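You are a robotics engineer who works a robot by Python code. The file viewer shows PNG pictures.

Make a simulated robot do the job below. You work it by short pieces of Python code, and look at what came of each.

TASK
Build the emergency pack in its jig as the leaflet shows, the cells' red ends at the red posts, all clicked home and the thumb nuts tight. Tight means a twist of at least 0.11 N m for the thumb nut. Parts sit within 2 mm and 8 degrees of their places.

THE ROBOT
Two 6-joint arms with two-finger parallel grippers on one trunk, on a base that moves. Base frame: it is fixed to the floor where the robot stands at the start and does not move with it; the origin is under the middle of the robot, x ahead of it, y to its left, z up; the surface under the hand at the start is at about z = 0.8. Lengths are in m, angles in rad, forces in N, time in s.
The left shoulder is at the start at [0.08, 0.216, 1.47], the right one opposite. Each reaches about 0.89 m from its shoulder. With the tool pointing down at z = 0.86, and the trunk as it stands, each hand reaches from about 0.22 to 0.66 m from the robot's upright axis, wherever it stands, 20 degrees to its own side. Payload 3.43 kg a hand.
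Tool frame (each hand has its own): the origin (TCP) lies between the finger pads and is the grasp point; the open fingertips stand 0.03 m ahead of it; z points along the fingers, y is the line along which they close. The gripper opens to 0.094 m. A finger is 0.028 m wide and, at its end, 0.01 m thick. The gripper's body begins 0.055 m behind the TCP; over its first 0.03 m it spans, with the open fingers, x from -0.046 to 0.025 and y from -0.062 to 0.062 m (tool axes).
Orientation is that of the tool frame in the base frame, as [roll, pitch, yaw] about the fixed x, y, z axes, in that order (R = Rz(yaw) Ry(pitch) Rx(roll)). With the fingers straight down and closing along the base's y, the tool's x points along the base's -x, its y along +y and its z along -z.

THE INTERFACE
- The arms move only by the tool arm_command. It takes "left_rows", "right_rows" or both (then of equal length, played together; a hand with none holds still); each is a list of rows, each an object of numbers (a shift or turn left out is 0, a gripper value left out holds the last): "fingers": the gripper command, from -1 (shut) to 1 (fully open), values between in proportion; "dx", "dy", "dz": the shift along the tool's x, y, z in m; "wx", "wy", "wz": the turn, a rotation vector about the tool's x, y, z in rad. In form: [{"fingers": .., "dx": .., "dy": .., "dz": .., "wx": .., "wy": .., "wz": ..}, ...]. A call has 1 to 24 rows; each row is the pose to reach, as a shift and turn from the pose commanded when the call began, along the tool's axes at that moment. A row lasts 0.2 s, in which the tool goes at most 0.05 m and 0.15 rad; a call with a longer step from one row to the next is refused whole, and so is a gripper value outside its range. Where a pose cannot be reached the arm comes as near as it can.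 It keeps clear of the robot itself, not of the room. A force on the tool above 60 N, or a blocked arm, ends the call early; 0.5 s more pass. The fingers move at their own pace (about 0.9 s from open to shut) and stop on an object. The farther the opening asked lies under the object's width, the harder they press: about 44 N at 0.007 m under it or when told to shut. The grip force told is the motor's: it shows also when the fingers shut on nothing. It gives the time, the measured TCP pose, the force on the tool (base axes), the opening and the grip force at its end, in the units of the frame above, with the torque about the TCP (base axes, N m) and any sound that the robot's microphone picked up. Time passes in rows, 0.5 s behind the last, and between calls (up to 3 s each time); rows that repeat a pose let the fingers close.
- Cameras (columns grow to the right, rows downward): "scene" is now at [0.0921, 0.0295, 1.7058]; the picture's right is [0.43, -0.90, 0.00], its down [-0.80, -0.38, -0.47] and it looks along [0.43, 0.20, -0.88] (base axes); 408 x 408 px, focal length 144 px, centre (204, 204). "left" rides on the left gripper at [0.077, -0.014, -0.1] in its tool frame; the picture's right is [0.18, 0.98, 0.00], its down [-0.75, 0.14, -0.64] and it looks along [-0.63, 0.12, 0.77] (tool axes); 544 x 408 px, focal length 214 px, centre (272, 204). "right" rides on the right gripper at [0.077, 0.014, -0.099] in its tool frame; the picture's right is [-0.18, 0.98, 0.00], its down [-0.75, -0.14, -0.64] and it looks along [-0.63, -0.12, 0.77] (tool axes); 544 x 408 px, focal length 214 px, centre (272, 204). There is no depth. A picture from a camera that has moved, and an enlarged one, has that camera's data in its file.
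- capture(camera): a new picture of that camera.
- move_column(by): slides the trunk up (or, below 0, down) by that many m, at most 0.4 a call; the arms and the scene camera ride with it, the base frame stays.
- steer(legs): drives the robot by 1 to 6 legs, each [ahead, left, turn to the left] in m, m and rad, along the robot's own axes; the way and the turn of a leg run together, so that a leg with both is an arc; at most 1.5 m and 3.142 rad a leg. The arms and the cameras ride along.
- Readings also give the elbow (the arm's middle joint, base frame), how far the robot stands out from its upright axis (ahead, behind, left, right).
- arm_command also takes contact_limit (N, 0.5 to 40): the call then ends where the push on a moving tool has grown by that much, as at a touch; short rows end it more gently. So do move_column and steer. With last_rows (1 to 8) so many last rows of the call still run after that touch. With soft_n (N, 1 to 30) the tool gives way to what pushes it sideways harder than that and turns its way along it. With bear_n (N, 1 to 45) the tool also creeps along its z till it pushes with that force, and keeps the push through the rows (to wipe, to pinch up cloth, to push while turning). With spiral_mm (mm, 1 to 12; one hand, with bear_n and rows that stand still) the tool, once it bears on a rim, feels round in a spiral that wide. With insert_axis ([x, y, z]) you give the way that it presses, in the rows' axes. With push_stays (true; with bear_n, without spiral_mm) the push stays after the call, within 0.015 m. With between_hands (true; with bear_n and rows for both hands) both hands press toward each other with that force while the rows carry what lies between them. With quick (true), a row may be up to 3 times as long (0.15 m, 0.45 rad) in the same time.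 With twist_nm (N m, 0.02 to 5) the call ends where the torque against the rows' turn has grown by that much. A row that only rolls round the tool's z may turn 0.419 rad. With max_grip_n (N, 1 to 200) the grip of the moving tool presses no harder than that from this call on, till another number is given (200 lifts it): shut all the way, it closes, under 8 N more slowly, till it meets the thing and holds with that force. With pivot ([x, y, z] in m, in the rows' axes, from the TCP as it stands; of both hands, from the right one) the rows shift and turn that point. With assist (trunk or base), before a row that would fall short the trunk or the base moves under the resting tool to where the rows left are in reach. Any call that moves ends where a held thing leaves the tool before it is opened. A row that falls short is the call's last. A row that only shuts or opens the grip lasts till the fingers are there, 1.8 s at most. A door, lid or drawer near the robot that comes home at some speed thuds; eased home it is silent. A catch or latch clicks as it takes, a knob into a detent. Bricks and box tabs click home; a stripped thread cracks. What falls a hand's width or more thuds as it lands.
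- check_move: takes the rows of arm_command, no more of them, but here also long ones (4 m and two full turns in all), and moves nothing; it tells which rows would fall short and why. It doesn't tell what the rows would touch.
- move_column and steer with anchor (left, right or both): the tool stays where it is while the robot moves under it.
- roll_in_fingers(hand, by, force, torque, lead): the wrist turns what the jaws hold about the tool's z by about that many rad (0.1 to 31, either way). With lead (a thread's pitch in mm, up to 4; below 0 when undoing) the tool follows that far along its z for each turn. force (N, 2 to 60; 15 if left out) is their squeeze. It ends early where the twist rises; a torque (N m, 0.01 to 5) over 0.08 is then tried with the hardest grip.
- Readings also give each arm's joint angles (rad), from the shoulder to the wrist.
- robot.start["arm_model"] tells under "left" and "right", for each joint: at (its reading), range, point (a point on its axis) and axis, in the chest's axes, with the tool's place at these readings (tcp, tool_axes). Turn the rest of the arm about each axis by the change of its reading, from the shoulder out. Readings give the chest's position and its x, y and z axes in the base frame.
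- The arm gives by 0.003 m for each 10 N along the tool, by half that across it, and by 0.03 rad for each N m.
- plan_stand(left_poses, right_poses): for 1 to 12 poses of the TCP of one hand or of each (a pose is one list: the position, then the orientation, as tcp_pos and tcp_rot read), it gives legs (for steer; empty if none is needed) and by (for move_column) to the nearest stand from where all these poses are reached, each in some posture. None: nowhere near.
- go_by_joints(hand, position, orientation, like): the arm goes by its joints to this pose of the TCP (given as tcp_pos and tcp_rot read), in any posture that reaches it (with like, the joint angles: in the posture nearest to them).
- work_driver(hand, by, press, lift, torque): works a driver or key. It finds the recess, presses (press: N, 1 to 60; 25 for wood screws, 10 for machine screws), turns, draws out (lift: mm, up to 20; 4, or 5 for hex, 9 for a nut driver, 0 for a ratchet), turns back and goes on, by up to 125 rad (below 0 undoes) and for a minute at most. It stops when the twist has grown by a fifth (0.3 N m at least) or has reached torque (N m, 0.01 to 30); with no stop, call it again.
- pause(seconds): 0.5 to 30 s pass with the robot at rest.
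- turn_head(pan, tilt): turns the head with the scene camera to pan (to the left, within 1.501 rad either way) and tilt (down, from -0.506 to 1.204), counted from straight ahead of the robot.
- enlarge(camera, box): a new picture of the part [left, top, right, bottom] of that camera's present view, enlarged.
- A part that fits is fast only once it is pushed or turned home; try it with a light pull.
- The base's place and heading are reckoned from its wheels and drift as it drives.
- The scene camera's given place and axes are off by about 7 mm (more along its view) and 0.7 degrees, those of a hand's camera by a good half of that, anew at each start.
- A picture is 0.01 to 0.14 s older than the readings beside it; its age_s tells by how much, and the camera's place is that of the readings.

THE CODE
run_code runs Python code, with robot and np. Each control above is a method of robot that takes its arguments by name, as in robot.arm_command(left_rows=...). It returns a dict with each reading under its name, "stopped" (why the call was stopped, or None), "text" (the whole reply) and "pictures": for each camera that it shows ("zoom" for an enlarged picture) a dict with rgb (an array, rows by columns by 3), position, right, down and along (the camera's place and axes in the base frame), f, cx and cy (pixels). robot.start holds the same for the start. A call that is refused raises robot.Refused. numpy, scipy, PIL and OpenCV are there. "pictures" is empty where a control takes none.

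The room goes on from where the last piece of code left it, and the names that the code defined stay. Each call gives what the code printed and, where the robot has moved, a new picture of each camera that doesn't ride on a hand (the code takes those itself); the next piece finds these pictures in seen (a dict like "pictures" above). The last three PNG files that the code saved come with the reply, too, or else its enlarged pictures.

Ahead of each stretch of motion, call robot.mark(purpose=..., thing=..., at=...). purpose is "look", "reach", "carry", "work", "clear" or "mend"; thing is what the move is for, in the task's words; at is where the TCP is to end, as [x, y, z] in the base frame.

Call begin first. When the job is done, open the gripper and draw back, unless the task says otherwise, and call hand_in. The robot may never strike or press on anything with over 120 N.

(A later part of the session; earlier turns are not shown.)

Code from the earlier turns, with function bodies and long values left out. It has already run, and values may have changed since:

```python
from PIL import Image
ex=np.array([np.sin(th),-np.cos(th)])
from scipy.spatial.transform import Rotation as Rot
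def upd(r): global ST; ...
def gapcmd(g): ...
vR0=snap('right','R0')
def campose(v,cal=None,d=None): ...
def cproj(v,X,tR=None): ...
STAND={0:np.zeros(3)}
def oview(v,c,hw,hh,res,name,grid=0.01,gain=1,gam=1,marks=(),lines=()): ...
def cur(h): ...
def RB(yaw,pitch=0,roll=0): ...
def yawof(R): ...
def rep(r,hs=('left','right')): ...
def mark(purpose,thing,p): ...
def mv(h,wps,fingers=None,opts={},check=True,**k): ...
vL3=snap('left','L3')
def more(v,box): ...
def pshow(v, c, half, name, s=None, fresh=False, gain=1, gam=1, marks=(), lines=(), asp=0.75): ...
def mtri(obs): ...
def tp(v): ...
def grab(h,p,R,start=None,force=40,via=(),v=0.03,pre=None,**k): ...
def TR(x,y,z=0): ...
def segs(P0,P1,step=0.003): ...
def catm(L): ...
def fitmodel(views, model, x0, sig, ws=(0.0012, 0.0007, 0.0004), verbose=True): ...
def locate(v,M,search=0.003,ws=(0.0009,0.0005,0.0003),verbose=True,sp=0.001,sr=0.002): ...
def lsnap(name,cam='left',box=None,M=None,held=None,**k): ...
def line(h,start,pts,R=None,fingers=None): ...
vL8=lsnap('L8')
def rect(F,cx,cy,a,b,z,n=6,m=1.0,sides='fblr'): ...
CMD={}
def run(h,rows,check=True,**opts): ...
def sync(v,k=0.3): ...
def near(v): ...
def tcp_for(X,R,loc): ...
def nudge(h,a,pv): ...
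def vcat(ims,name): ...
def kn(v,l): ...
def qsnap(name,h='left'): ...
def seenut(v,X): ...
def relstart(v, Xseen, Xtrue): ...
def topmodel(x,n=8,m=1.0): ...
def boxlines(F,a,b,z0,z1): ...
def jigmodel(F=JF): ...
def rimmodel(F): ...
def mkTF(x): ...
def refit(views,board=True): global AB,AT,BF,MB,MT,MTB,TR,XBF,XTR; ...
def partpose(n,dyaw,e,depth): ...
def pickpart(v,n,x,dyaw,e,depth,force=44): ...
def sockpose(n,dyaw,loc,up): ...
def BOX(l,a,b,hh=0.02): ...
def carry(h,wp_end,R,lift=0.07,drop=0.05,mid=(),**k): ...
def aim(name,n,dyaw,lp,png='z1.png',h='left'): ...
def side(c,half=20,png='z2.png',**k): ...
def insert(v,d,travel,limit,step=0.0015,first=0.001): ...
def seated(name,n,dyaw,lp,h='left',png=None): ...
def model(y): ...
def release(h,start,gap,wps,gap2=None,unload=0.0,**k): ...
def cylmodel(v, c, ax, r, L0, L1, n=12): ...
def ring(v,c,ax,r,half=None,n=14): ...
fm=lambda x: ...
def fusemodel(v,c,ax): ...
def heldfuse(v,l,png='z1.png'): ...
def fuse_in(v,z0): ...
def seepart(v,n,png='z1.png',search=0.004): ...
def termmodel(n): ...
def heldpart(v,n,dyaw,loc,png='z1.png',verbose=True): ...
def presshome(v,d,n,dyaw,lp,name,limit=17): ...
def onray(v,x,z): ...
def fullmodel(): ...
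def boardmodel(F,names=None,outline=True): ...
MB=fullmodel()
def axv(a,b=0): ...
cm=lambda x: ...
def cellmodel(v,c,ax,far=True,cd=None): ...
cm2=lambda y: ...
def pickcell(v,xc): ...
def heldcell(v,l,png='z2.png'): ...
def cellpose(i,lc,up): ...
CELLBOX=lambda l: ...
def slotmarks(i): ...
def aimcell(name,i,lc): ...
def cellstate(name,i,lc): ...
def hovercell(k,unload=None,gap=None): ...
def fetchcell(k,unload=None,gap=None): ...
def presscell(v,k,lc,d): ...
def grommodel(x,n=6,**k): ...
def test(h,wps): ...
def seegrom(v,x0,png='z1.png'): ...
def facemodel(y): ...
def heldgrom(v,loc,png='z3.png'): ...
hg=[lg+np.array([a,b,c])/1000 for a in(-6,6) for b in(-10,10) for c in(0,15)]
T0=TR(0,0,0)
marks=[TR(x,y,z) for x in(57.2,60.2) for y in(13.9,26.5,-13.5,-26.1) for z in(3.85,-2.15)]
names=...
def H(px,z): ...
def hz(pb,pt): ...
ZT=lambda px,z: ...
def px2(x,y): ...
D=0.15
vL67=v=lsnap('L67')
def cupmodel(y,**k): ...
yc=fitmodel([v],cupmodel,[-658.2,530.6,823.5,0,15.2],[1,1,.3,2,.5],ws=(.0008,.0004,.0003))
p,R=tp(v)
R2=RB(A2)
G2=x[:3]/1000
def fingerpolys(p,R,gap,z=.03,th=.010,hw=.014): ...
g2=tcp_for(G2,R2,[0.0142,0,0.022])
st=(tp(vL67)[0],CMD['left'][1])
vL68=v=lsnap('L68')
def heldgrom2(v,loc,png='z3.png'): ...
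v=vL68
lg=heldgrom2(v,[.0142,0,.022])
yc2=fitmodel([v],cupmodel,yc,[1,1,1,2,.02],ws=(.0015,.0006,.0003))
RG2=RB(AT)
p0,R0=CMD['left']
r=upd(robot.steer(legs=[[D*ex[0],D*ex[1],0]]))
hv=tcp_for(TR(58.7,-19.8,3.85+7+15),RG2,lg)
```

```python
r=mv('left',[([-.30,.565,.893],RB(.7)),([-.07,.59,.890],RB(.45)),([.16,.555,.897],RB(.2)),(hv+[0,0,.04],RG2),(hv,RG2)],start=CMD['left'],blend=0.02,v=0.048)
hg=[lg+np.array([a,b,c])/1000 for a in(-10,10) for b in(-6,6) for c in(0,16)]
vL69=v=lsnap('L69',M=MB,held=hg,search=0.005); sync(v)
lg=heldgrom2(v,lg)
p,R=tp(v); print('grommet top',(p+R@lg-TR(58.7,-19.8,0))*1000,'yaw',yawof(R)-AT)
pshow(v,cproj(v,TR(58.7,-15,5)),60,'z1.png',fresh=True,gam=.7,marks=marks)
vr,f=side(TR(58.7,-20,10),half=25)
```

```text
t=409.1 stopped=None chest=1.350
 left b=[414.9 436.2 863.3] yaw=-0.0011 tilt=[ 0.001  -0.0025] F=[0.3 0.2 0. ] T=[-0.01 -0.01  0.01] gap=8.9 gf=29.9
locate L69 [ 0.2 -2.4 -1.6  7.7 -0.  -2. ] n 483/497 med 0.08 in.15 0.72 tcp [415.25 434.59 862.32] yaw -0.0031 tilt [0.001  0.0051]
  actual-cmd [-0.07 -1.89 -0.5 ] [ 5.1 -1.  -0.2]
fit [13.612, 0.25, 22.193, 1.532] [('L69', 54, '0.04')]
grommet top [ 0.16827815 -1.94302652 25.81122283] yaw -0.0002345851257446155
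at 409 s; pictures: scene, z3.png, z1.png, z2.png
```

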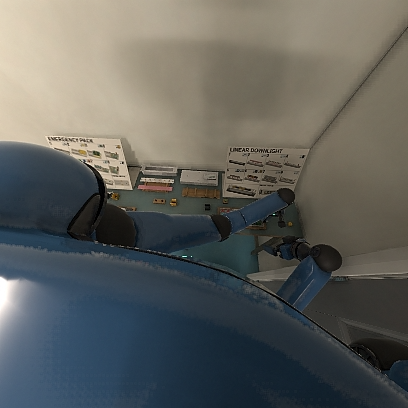

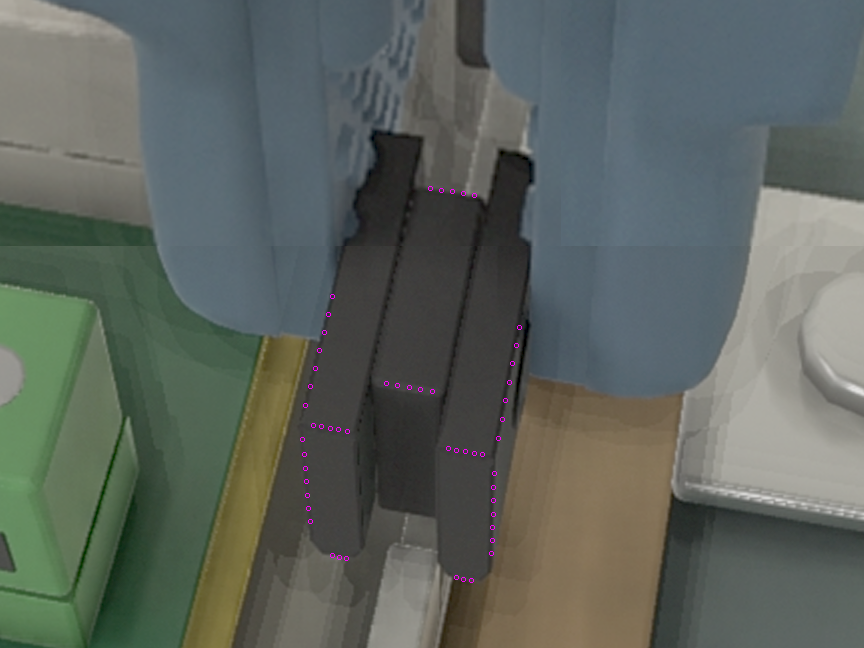

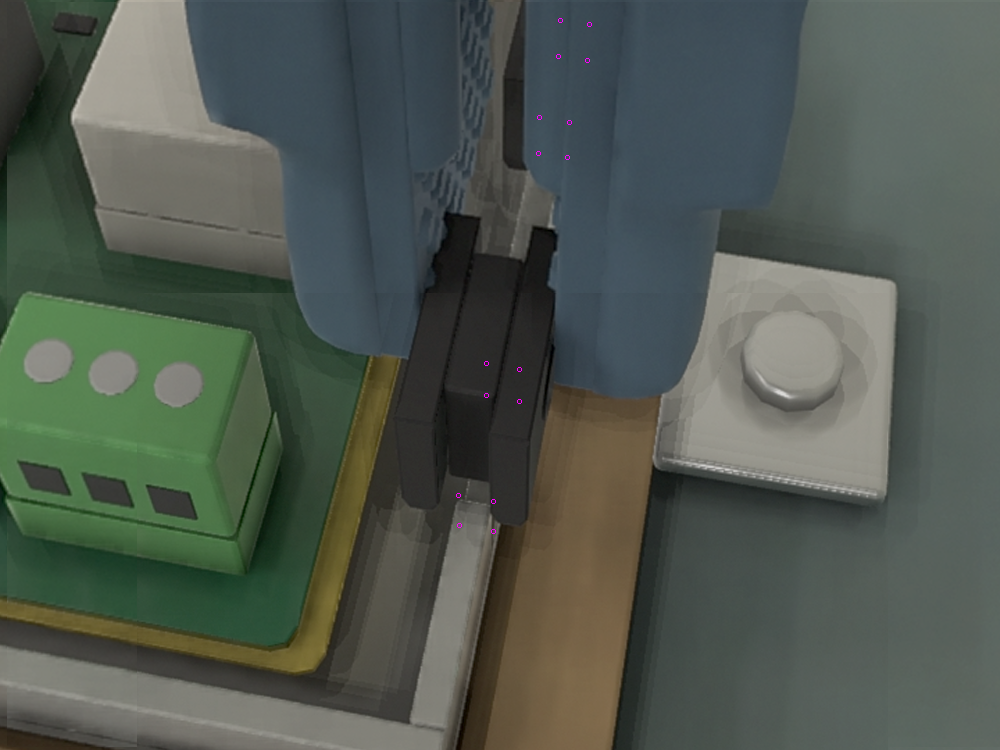

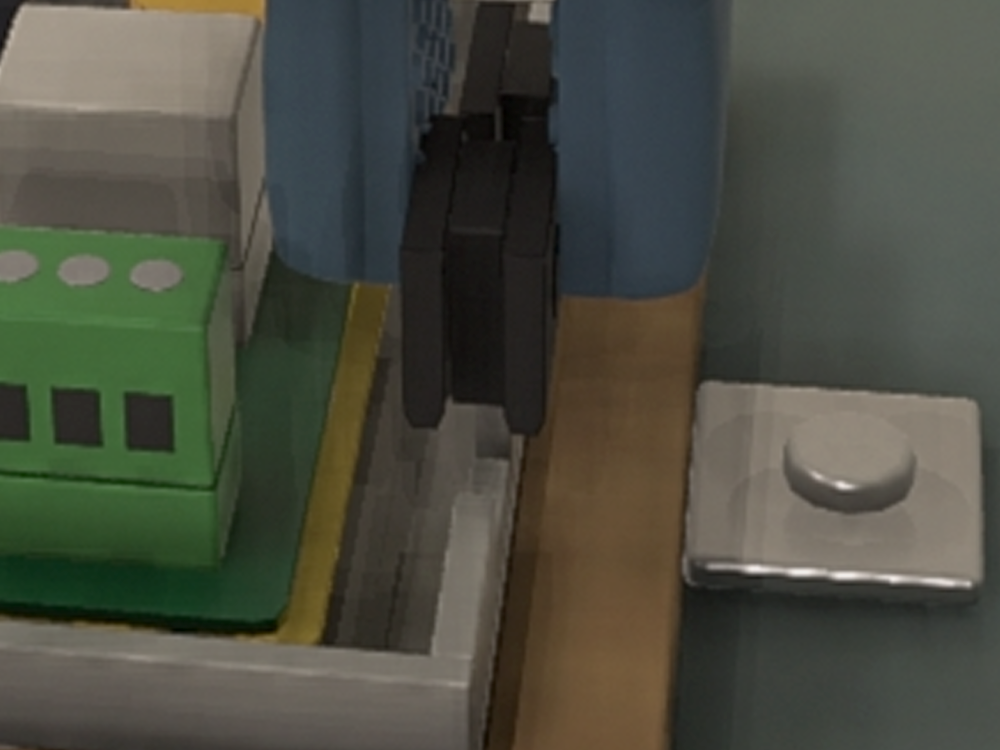

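```python
locate(vr,MB,search=.005)
fl=pshow(vL69,cproj(vL69,TR(58.7,-15,5)),60,None,gam=.7)
# f was built before locate: it only maps pixels, so it stays valid
def tri(a,b): X,e=mtri([(vL69,fl(*a)),(vr,f(*b))]); return np.round((X-T0)*1000,2),e
print('core bottom',tri((469.5,478),(477.5,404)))
print('core top',tri((467,391),(474,232)))
print('flange top L',tri((397,419),(402,248)),'R',tri((530,439),(546,256)))
print('notch front',tri((475.5,503),(476,494)))
print('corner',tri((411,722),(432,655)))
a=pshow(vL69,cproj(vL69,TR(58.7,-26,6)),16,'z1.png',s=28,gam=.7,marks=marks)
b=pshow(vr,cproj(vr,TR(58.7,-26,6)),9,'z2.png',s=50,gam=.7,marks=marks)
```

```text
locate Rx [ 1.2 -1.4 -0.8  4.2  0.1 -0.1] n 542/558 med 0.20 in.15 0.39 tcp [413.89 264.75 948.85] yaw 0.3998 tilt [-0.1613  0.3736]
core bottom (array([ 58.84, -28.93,  13.43]), array([0.08, 0.08]))
core top (array([ 58.77, -28.92,  27.84]), array([0.03, 0.03]))
flange top L (array([ 54.24, -32.27,  28.37]), array([0.06, 0.06])) R (array([ 63.94, -32.01,  28.23]), array([0.01, 0.01]))
notch front (array([ 58.62, -26.69,   3.95]), array([0.08, 0.08]))
corner (array([ 57.16, -45.07,   3.75]), array([0.03, 0.03]))
at 409 s; pictures: z1.png, z2.png
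```

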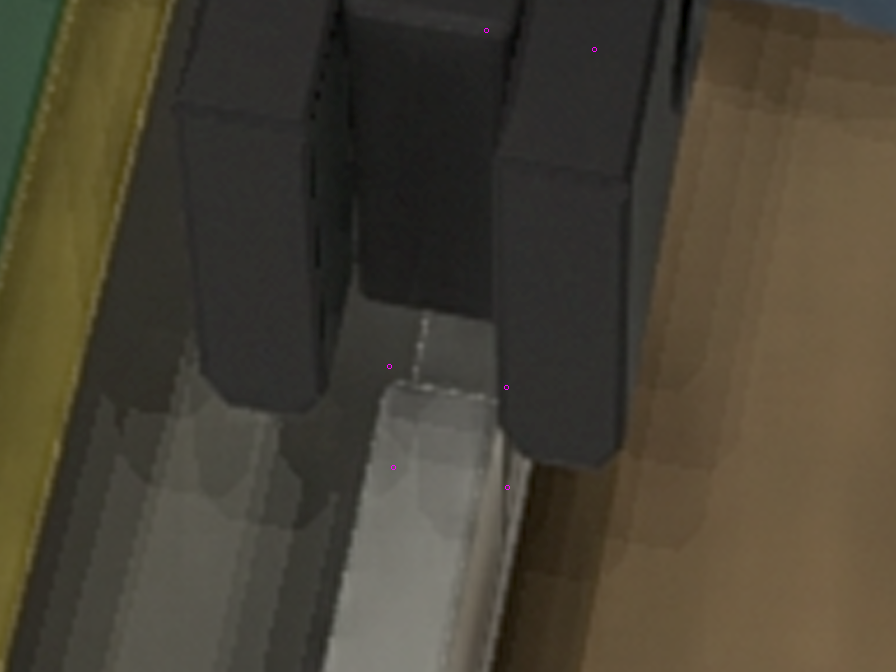

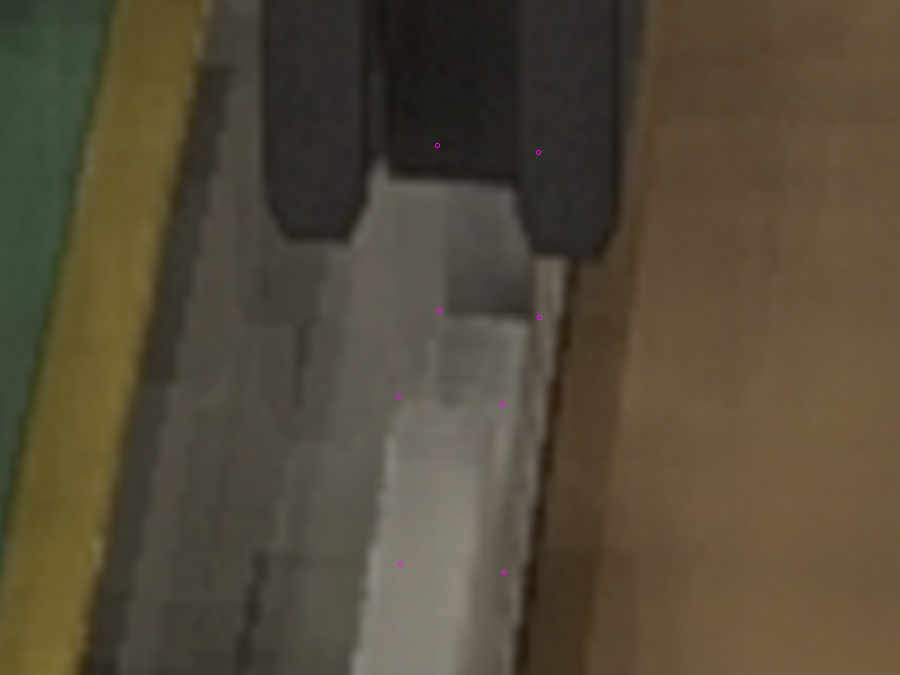

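```python
mark('work','second black grommet',tcp_for(TR(58.7,-19.8,13),RG2,lg))
r=insert(vL69,(-0.00025,0.0026),0.024,13,step=0.0014,first=0.002)
vL70=v=lsnap('L70',M=MB,held=hg)
l2=heldgrom2(v,lg,png=None)
p,R=tp(v); print('tcp z',(p[2]-T0[2])*1000,'top by 20.0:',(p[2]-T0[2])*1000-20,(p-T0)*1000)
pshow(v,cproj(v,TR(58.7,-15,5)),60,'z1.png',fresh=True,gam=.7,marks=marks)
vr,f=side(TR(58.7,-10,8),half=25)
```

```text
t=412.2 stopped=stopped in row 13 (left hand): the force on the tool changed by as much as was asked; the commanded pose now lies on the row's line, as far along as the tool got chest=1.349
 left b=[415.  440.2 853. ] yaw=-0.0039 tilt=[ 0.0009 -0.0034] F=[-0.2  0.2  0.7] T=[ 0.02 -0.01  0.02] gap=8.9 gf=29.5
  >> stopped in row 13 (left hand): the force on the tool changed by as much as was asked; the commanded pose now lies on the row's line, as far along as the tool got
  (CMD reset)
locate L70 [ 0.7 -4.3 -0.5  5.2 -0.4 -2.2] n 467/487 med 0.07 in.15 0.76 tcp [415.92 436.48 852.95] yaw -0.0061 tilt [0.0013 0.0018]
fit [14.25, 0.192, 21.257, -0.308] [('L70', 54, '0.05')]
tcp z 38.69749388953192 top by 20.0: 18.69749388953192 [59.75693041 -6.5288411  38.69749389]
at 412 s; pictures: scene, z1.png, z2.png
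```

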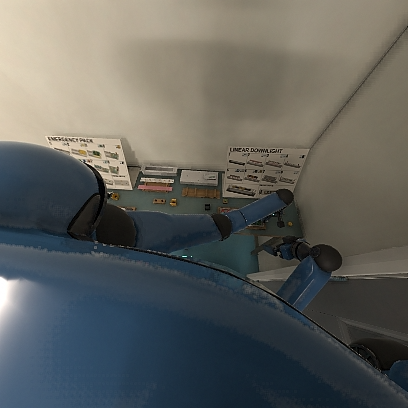

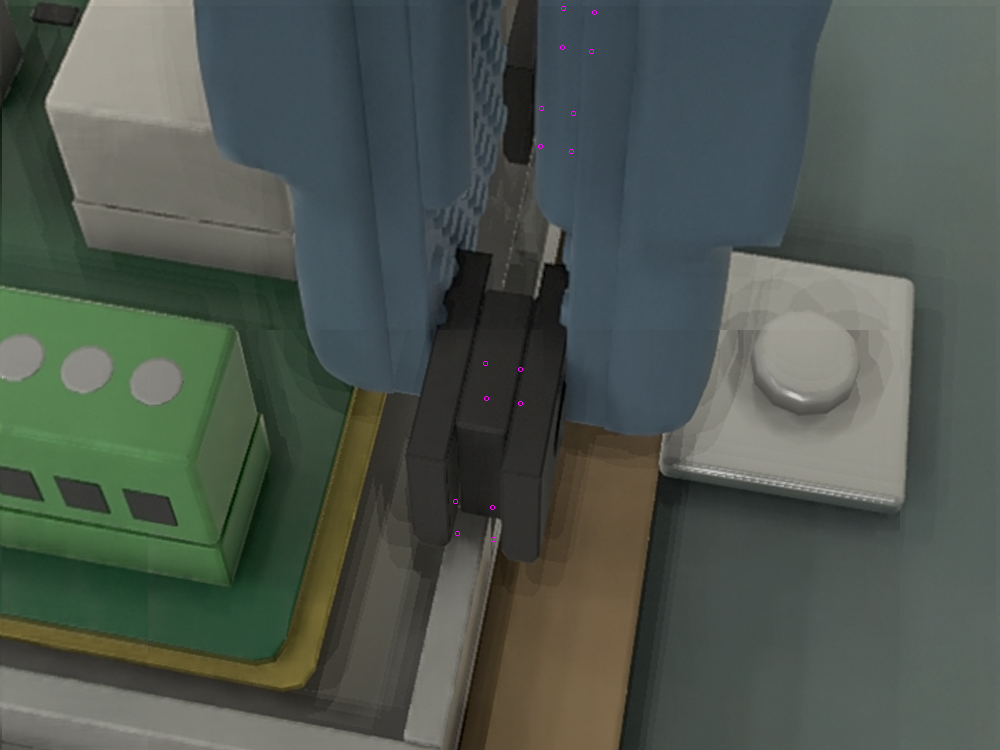

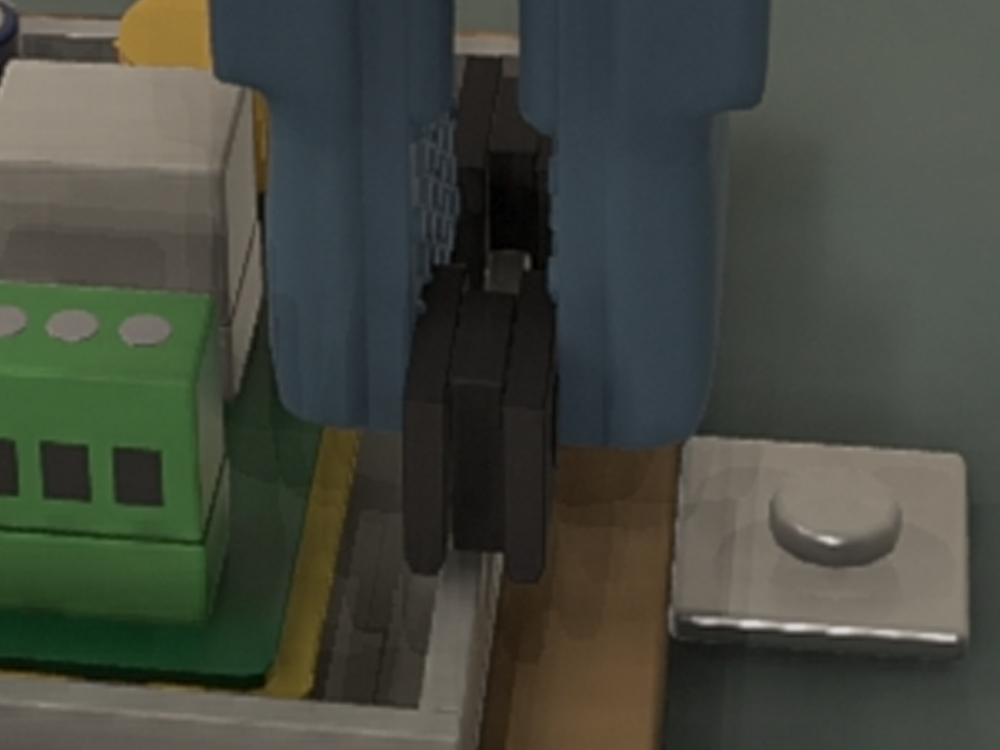

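```python
locate(vr,MB)
fl=pshow(vL70,cproj(vL70,TR(58.7,-15,5)),60,None,gam=.7)
def tri(a,b,v=vL70): X,e=mtri([(v,fl(*a)),(vr,f(*b))]); return np.round((X-T0)*1000,2),e
print('core bottom',tri((480,514),(479,551)))
print('core top',tri((480,428),(478,381)))
print('flange top L',tri((407,456),(405,398)),'R',tri((541,475),(549,406)))
print('corner',tri((405,738),(421,708)))
a=pshow(vL70,cproj(vL70,TR(58.7,-26,6)),16,'z1.png',s=28,gam=.6,marks=marks)
b=pshow(vr,cproj(vr,TR(58.7,-26,6)),9,'z2.png',s=50,gam=.6,marks=marks)
```

```text
locate Rx [ 1.4 -1.5 -0.6  4.3 -0.6  0.6] n 540/558 med 0.19 in.15 0.39 tcp [414.2  264.15 949.15] yaw 0.4008 tilt [-0.1611  0.3739]
core bottom (array([ 59.52, -27.18,   4.27]), array([0.23, 0.23]))
core top (array([ 59.67, -27.41,  19.13]), array([0.13, 0.13]))
flange top L (array([ 54.94, -30.72,  19.57]), array([0.07, 0.07])) R (array([ 64.74, -30.4 ,  19.45]), array([0.21, 0.21]))
corner (array([ 57.24, -45.01,   3.87]), array([0.06, 0.06]))
at 412 s; pictures: z1.png, z2.png
```

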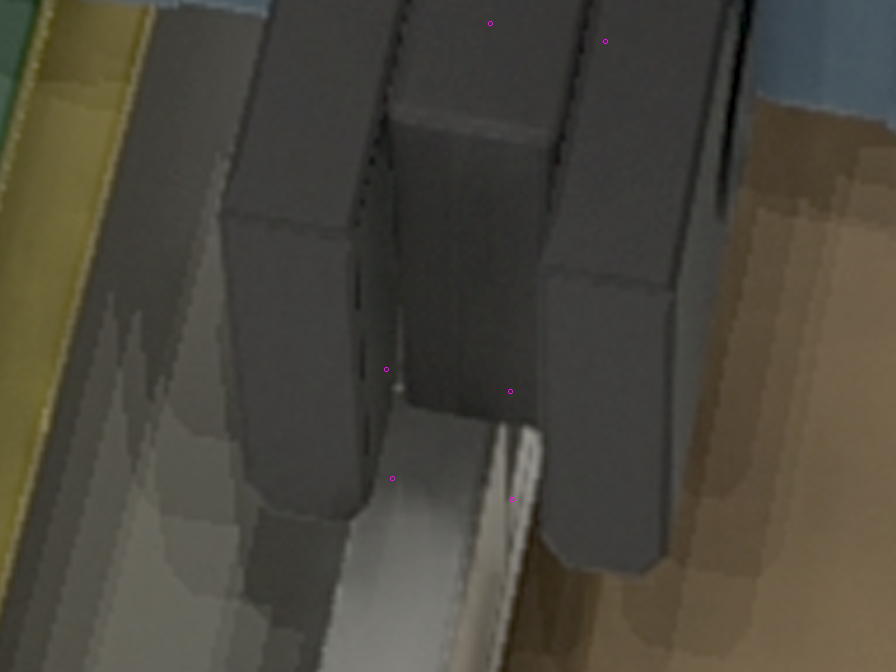

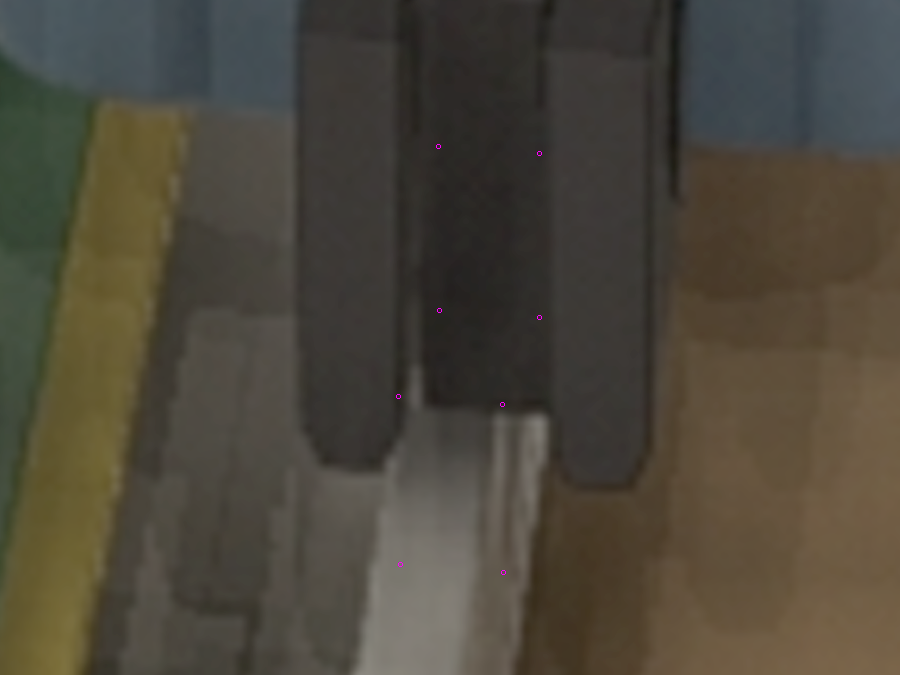

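```python
st=near(vL70); p=st[0]+[-.0010,.0011,0]
pts=[p+[0,0,.0003],p+[0,0,.0003]]+[p-[0,0,z] for z in np.linspace(.001,.015,13)]
r=run('left',line('left',st,pts),contact_limit=13)
vL71=v=lsnap('L71',M=MB,held=hg)
p,R=tp(v); print('top by 19.4:',(p[2]-T0[2])*1000-19.4,(p-T0)*1000)
pshow(v,cproj(v,TR(58.7,-15,5)),60,'z1.png',fresh=True,gam=.7,marks=marks)
vr,f=side(TR(58.7,-10,8),half=25)
```

```text
t=415.4 stopped=stopped in row 14 (left hand): the force on the tool changed by as much as was asked; the commanded pose now lies on the row's line, as far along as the tool got chest=1.349
 left b=[413.7 439.5 847.4] yaw=-0.0047 tilt=[ 0.0023 -0.0073] F=[0.5 0.1 1.3] T=[0.01 0.05 0.03] gap=8.9 gf=30.1
  >> stopped in row 14 (left hand): the force on the tool changed by as much as was asked; the commanded pose now lies on the row's line, as far along as the tool got
  (CMD reset)
locate L71 [ 1.4 -2.2 -0.9  6.4 -0.1 -2.6] n 452/473 med 0.08 in.15 0.74 tcp [415.31 437.95 846.99] yaw -0.0073 tilt [ 0.0024 -0.0009]
top by 19.4: 13.337578422792902 [59.1493458  -5.05240911 32.73757842]
at 415 s; pictures: scene, z1.png, z2.png
```

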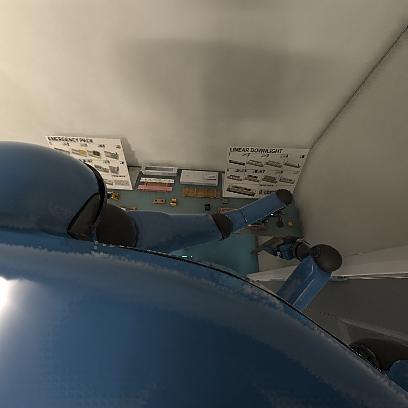

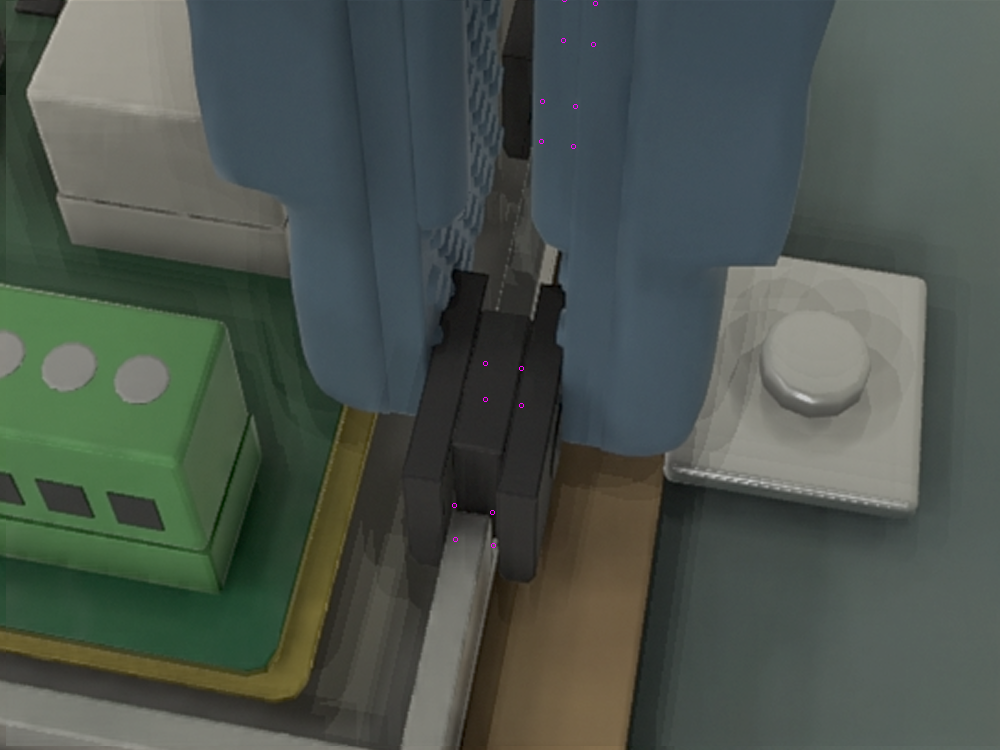

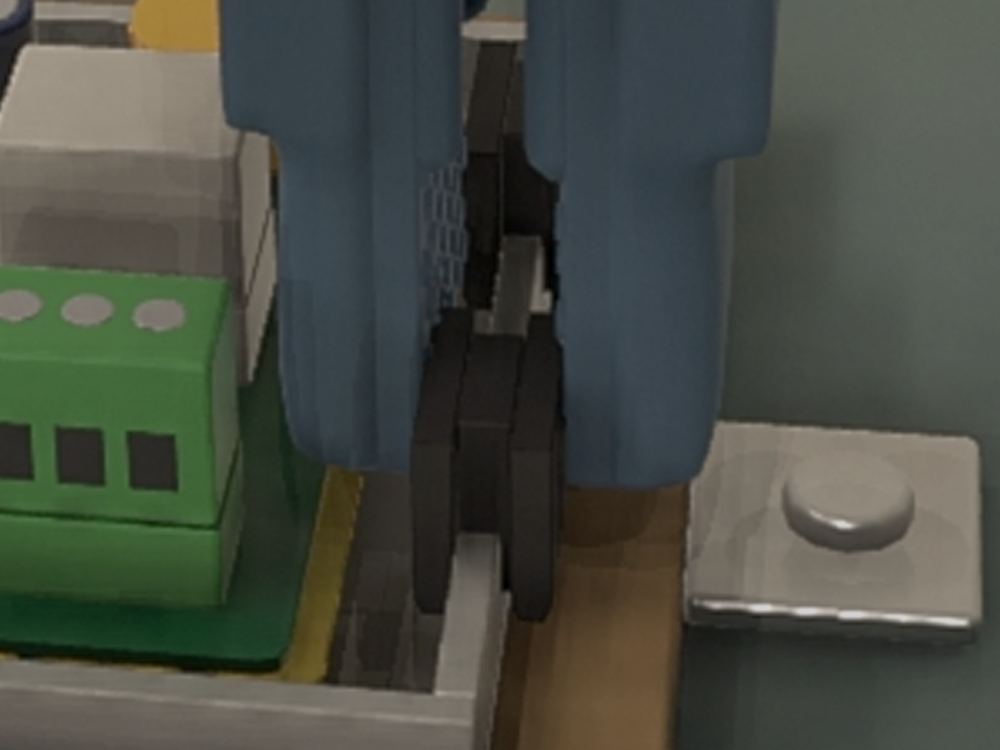

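```python
X=np.array([.03,.713,.83])
for n in names+['vL66','vL69','vL71']:
    v=globals()[n]; cp=campose(v); 
    P=np.array([[-.1,.665,.827],[.146,.665,.827],[.146,.761,.827],[-.1,.761,.827],[.1,.713,.835]])
    uv=cproj(v,P); zz=(P-cp[0])@cp[1][:,2]; ok=(zz>0)&(uv[:,0]>0)&(uv[:,0]<544)&(uv[:,1]>0)&(uv[:,1]<408)
    if 'mask' in v: ok&=~v['mask'](uv)
    if ok.sum()>=2 and len(v['tiles'])>5: print(n,np.round(cp[0]*1000),ok.astype(int),len(v['tiles']))
oview(vL3,np.array([.025,.713,.827]),.15,.085,.0003,'z1.png',grid=.02,gam=1)
oview(vL8,np.array([.025,.713,.827]),.15,.085,.0003,'z2.png',grid=.02,gam=1)
oview(vR0,np.array([.025,.713,.827]),.15,.085,.0003,'z3.png',grid=.02,gam=1)
```

```text
vL0 [-304.  491. 1118.] [0 1 0 1 0] 20
vL2 [-365.  294. 1050.] [1 0 0 1 0] 20
vL3 [ -52.  517. 1023.] [0 1 0 0 1] 21
vR0 [ 114.  464. 1161.] [1 1 1 1 0] 20
vRx [ 435.  160. 1046.] [0 1 1 0 1] 21
vR2 [ 435.  161. 1048.] [0 1 1 0 1] 22
z1.png L3 x0=-125.0 y0=798.0 mm, 0.300 mm/px, z=827.0 cam [ -52.3  516.9 1023.3]
z2.png L8 x0=-125.0 y0=798.0 mm, 0.300 mm/px, z=827.0 cam [122.2 522.1 984.1]
z3.png R0 x0=-125.0 y0=798.0 mm, 0.300 mm/px, z=827.0 cam [ 114.5  463.8 1160.7]
at 415 s; pictures: z1.png, z2.png, z3.png
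```

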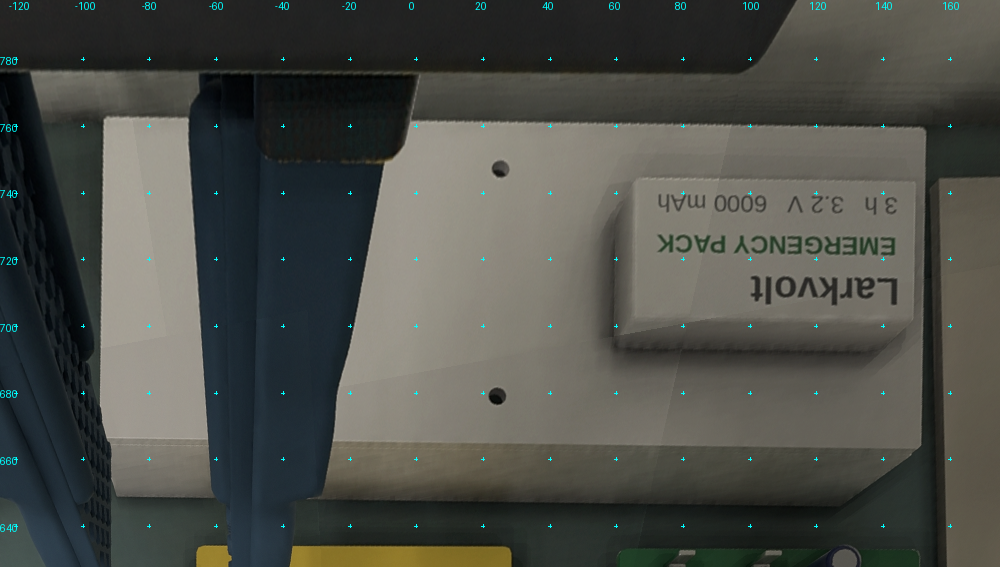

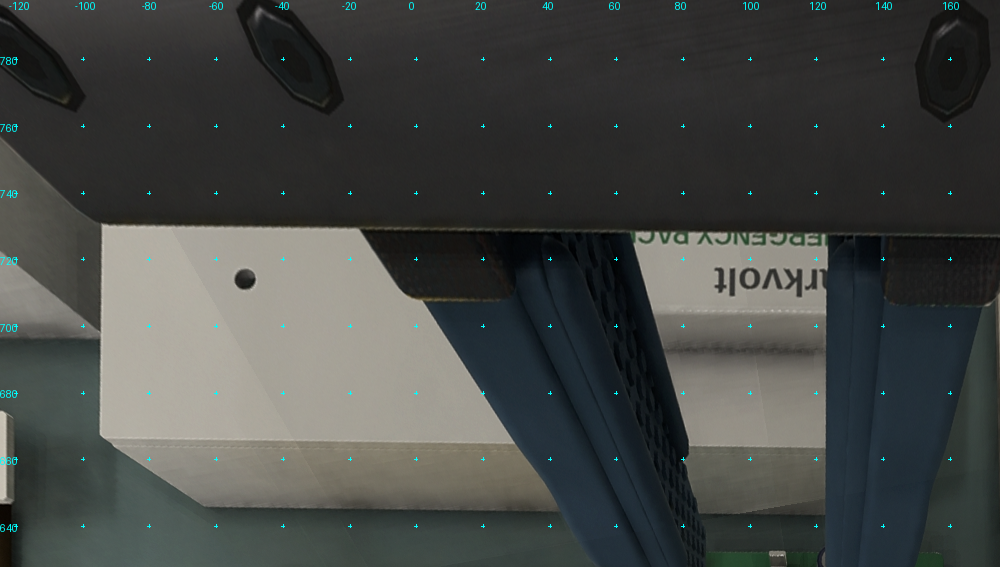

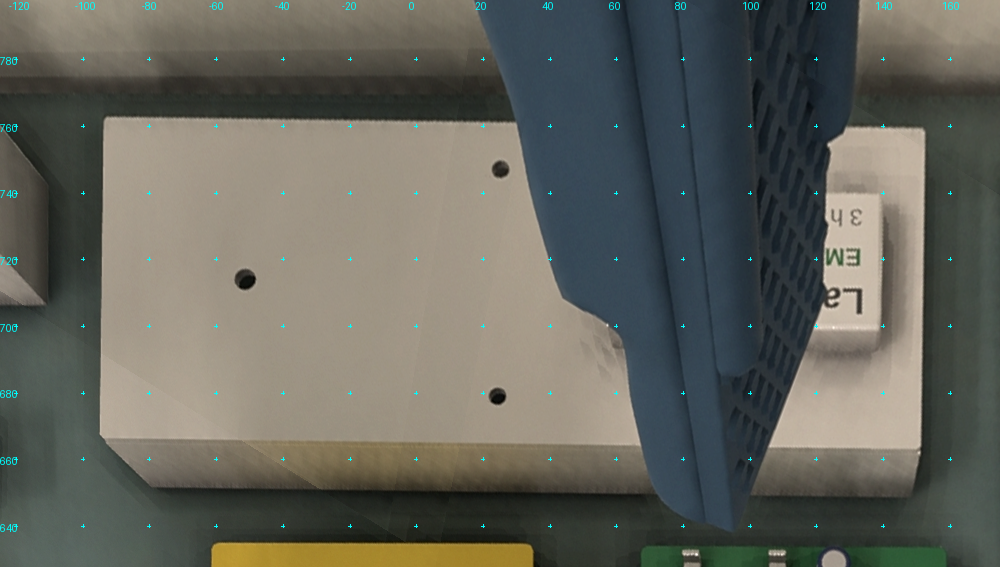

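```python
st=CMD['left']; p0,R0=st
mark('clear','second black grommet',p0+[0,0,.07])
r=release('left',st,0.0135,[(p0+[0,0,.03],R0)],v=0.02)
r=upd(robot.move_column(by=0.04)); rep(r,('left','right'))
CMD['left']=(CMD['left'][0]+[0,0,.04],CMD['left'][1]); CMD['right']=cur('right')
AC=-0.011
RC=RB(-np.pi/2+AC); gc=np.array([.076,.7125,.8585])
mark('reach','cover',gc)
r=mv('left',[([.27,.50,.922],RB(-.6)),([.10,.59,.92],RB(-1.35)),([.078,.68,.905],RC),(gc+[0,0,.035],RC)],fingers=gapcmd(.054),start=CMD['left'],v=0.045)
vL72=v=lsnap('L72')
Image.fromarray(v['full']['rgb'][::-1,::-1]).resize((1088,816),Image.LANCZOS).save('z1.png')
oview(v,np.array([.025,.713,.827]),.15,.085,.0003,'z2.png',grid=.02,gam=1)
vR4=lsnap('R4','right',M=MB)
pshow(vR4,cproj(vR4,TR(58.7,0,5)),30,'z3.png',fresh=True,gam=.7,marks=[TR(58.7+a,c+b,13) for a in(-5,5) for b in(-9,9) for c in(20.2,-19.8)])
```

```text
t=416.8 stopped=None chest=1.349
 left b=[412.1 440.  876.9] yaw=-0.0040 tilt=[0.0005 0.0016] F=[-0.6 -0.3  0. ] T=[-0.02  0.01  0.03] gap=13.6 gf=0.1
t=417.9 stopped=None chest=1.386
 left b=[413.2 439.6 916.5] yaw=-0.0054 tilt=[0.0013 0.0014] F=[-0.5  0.6 -0.6] T=[ 0.02 -0.02 -0.01] gap=13.6 gf=0.1
 right b=[413.9 267.7 989.8] yaw=0.4008 tilt=[-0.1622  0.3727] F=[0.6 0.3 0.1] T=[-0.03  0.02  0.01] gap=93.9 gf=0.0
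t=421.5 stopped=None chest=1.386
 left b=[ 74.  712.5 895.6] yaw=-1.5841 tilt=[0.0011 0.0059] F=[-0.5  0.1  0.1] T=[-0.03  0.03 -0.01] gap=53.8 gf=0.0
z2.png L72 x0=-125.0 y0=798.0 mm, 0.300 mm/px, z=827.0 cam [ -6.8 699.4 993.6]
locate R4 [ 0.2 -2.8 -2.   1.3  0.4 -2.1] n 540/558 med 0.17 in.15 0.45 tcp [413.98 265.05 988.27] yaw 0.3989 tilt [-0.1615  0.3747]
at 421 s; pictures: scene, z1.png, z2.png, z3.png
```

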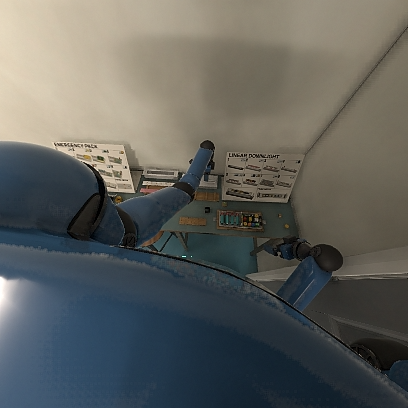

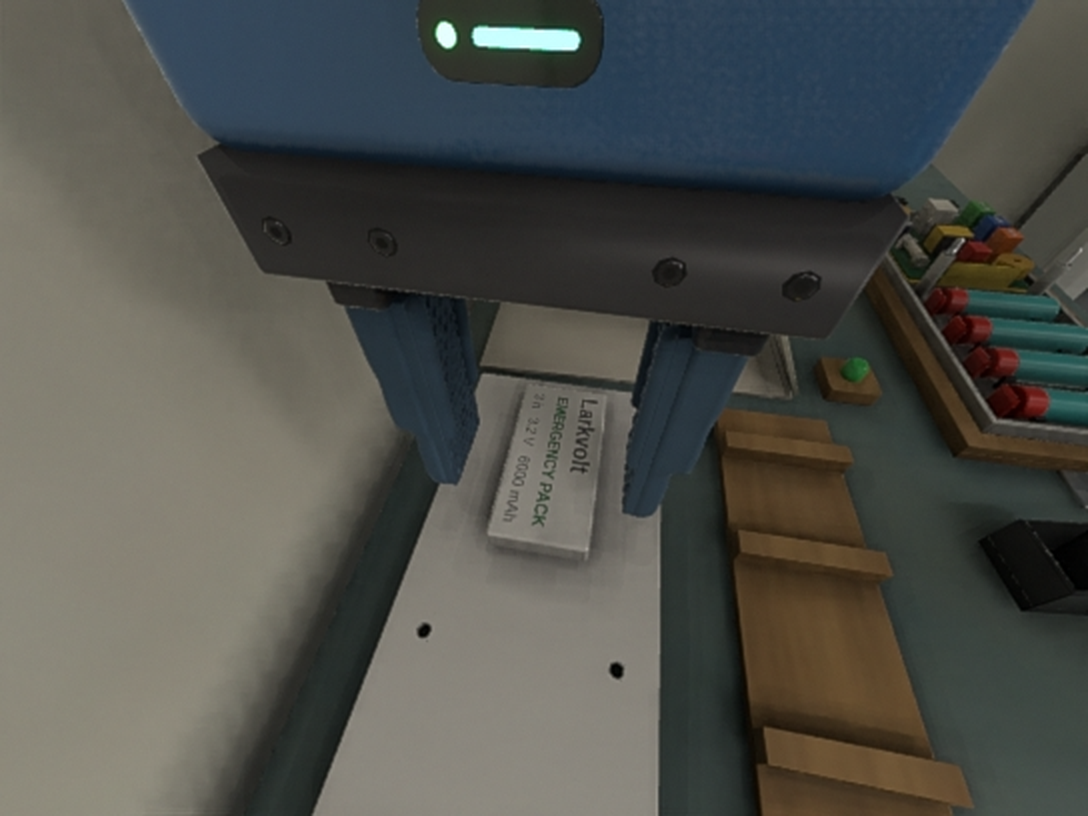

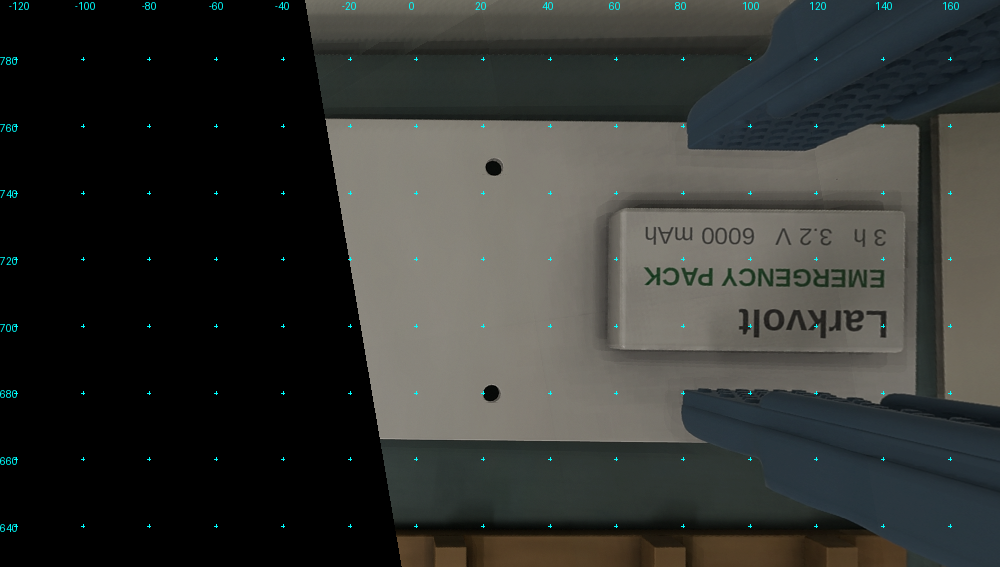

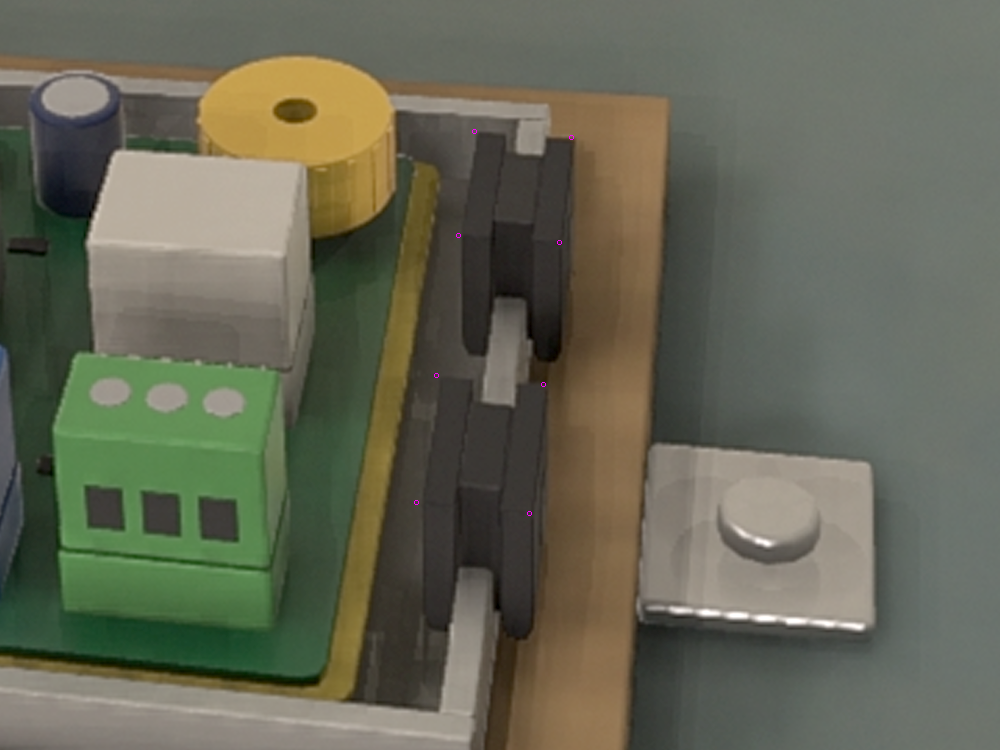

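```python
CV=dict(w=48.2,ul=-127.5,ur=119.0,hy=34.0,hr=2.6,b0=-34.5,b1=-114.5,bw=20.0,bh=10.0,up=76.0,pr=3.2)
def circ(F,u,w,z,r,n=16):
    a=np.linspace(0,2*np.pi,n,endpoint=False); P=np.array([F(u+r*np.cos(t),w+r*np.sin(t),z) for t in a]); T=np.array([F(u+r*np.cos(t+1e-3),w+r*np.sin(t+1e-3),z) for t in a])-P
    return P,T/np.linalg.norm(T,axis=1,keepdims=True)
def lin(a,b,n):
    a=np.array(a);b=np.array(b); return np.linspace(a,b,n),np.tile((b-a)/np.linalg.norm(b-a),(n,1))
def covframe(y):
    Rm=Rot.from_rotvec([0,0,y[3]/100]).as_matrix()
    if len(y)>4: Rm=Rm@Rot.from_rotvec([y[4]/100,y[5]/100,0]).as_matrix()
    o=np.array(y[:3])/1000
    return lambda u,w,z=0:o+Rm@np.array([u,w,z])/1000
def covmodel(F,c=None,block=True):
    c=c or CV; L=[lin(F(c['ul']+4,s*c['w']),F(c['ur']-4,s*c['w']),50) for s in(-1,1)]+[lin(F(u,-44),F(u,44),20) for u in(c['ul'],c['ur'])]
    L+=[circ(F,0,s*c['hy'],0,c['hr']) for s in(-1,1)]+[circ(F,c['up'],0,0,c['pr'])]
    if block: L+=[lin(F(c['b0']-3,s*c['bw'],c['bh']),F(c['b1']+3,s*c['bw'],c['bh']),16) for s in(-1,1)]+[lin(F(c['b1'],-17,c['bh']),F(c['b1'],17,c['bh']),10)]
    return catm(L)
v=vL72
ks=['w','ul','hy','hr','b1','bw','bh']
def m1(y,**k): return covmodel(covframe(y[:4]),dict(CV,**dict(zip(ks,y[4:]))))
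y=fitmodel([v],m1,np.r_[23,713.8,827,313.2,[CV[k] for k in ks]],[2,2,.5,1,.3,1,.3,.3,1,.1,1],ws=(.0015,.0006,.0003)); print(dict(zip(ks,np.round(y[4:],2))))
pshow(v,cproj(v,np.array([.05,.713,.827])),100,'z1.png',gam=.8,marks=m1(y)[0])
print(tp(v)[0]*1000,yawof(tp(v)[1]))
```

```text
fit [22.719, 713.903, 826.952, 313.06, 48.068, -127.479, 33.789, 2.289, -114.791, 20.05, 9.645] [('L72', 132, '0.03')]
{'w': np.float64(48.07), 'ul': np.float64(-127.48), 'hy': np.float64(33.79), 'hr': np.float64(2.29), 'b1': np.float64(-114.79), 'bw': np.float64(20.05), 'bh': np.float64(9.65)}
[ 74.02244624 712.5124165  895.56360861] -1.5840823651479643
at 421 s; pictures: z1.png
```

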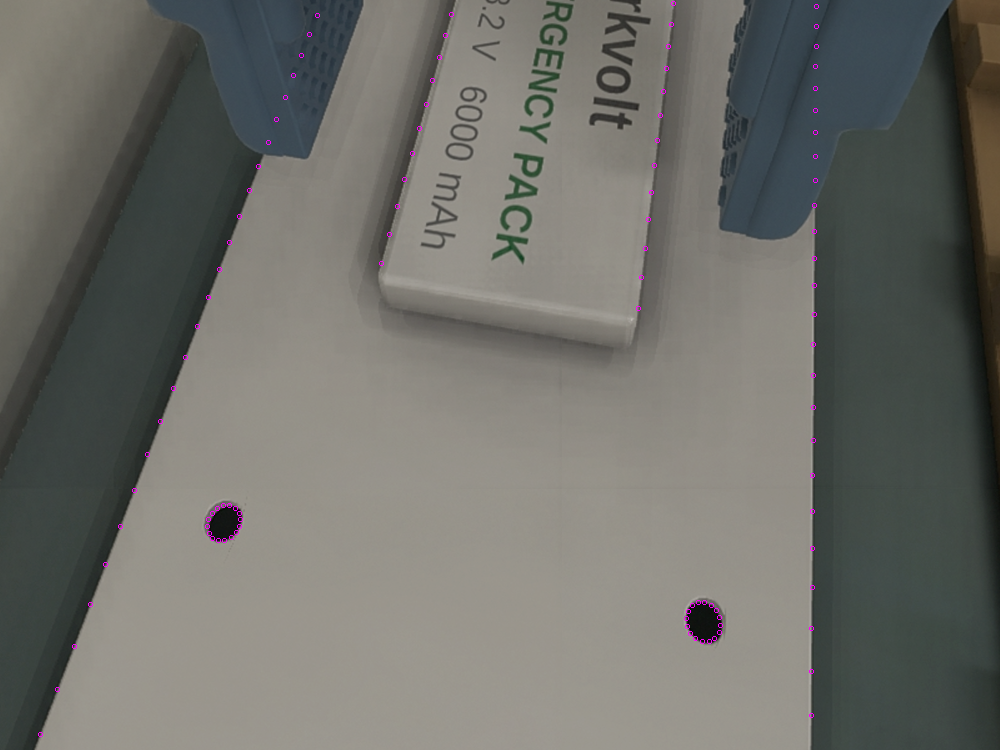

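```python
CV.update(w=48.1,ul=-127.3,hy=34.0,bh=9.7,b1=-114.6)
Fc=covframe([23.0,713.9,827,313.06])
gc=Fc(-50.5,0,31.8); print(gc)
mark('reach','cover',gc)
r=grab('left',gc,RC,start=near(vL72),force=44,v=0.014)
vL73=v=lsnap('L73')
def covmodel(F,c=None,block=True,holes=True):
    c=c or CV; L=[lin(F(c['ul']+4,s*c['w']),F(c['ur']-4,s*c['w']),50) for s in(-1,1)]+[lin(F(u,-44),F(u,44),20) for u in(c['ul'],c['ur'])]
    if holes:
        for u,w,r_ in ((0,c['hy'],c['hr']),(0,-c['hy'],c['hr']),(c['up'],0,c['pr'])): L.append(circ(F,u,w,0,r_))
    if block: L+=[lin(F(c['b0']-3,s*c['bw'],c['bh']),F(c['b1']+3,s*c['bw'],c['bh']),16) for s in(-1,1)]+[lin(F(c['b1'],-17,c['bh']),F(c['b1'],17,c['bh']),10)]
    return catm(L)
y=fitmodel([v],lambda y,**k:covmodel(covframe(y)),[23,713.9,827,313.06,0,0],[2,2,2,1,1,1],ws=(.0015,.0006,.0003))
pshow(v,cproj(v,np.array([.06,.713,.827])),140,'z1.png',gam=.8,marks=covmodel(covframe(y))[0])
p,R=tp(v); print(p*1000,yawof(R),R.T@(covframe(y)(0,0,0)-p)*1000)
```

```text
[0.07349695 0.71334488 0.8588    ]
t=424.0 stopped=None chest=1.389
 left b=[ 74.4 714.3 859. ] yaw=-1.5826 tilt=[0.0003 0.0063] F=[ 0.1 -1.   1. ] T=[0.07 0.07 0.  ] gap=39.3 gf=43.8
fit [23.6, 715.088, 827.121, 313.166, 0.151, 0.025] [('L73', 100, '0.03')]
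[ 74.44217451 714.28774747 859.01073737] -1.5826309331320425 [ 5.08562771e+01 -1.69738421e-03  3.18765644e+01]
at 424 s; pictures: scene, z1.png
```

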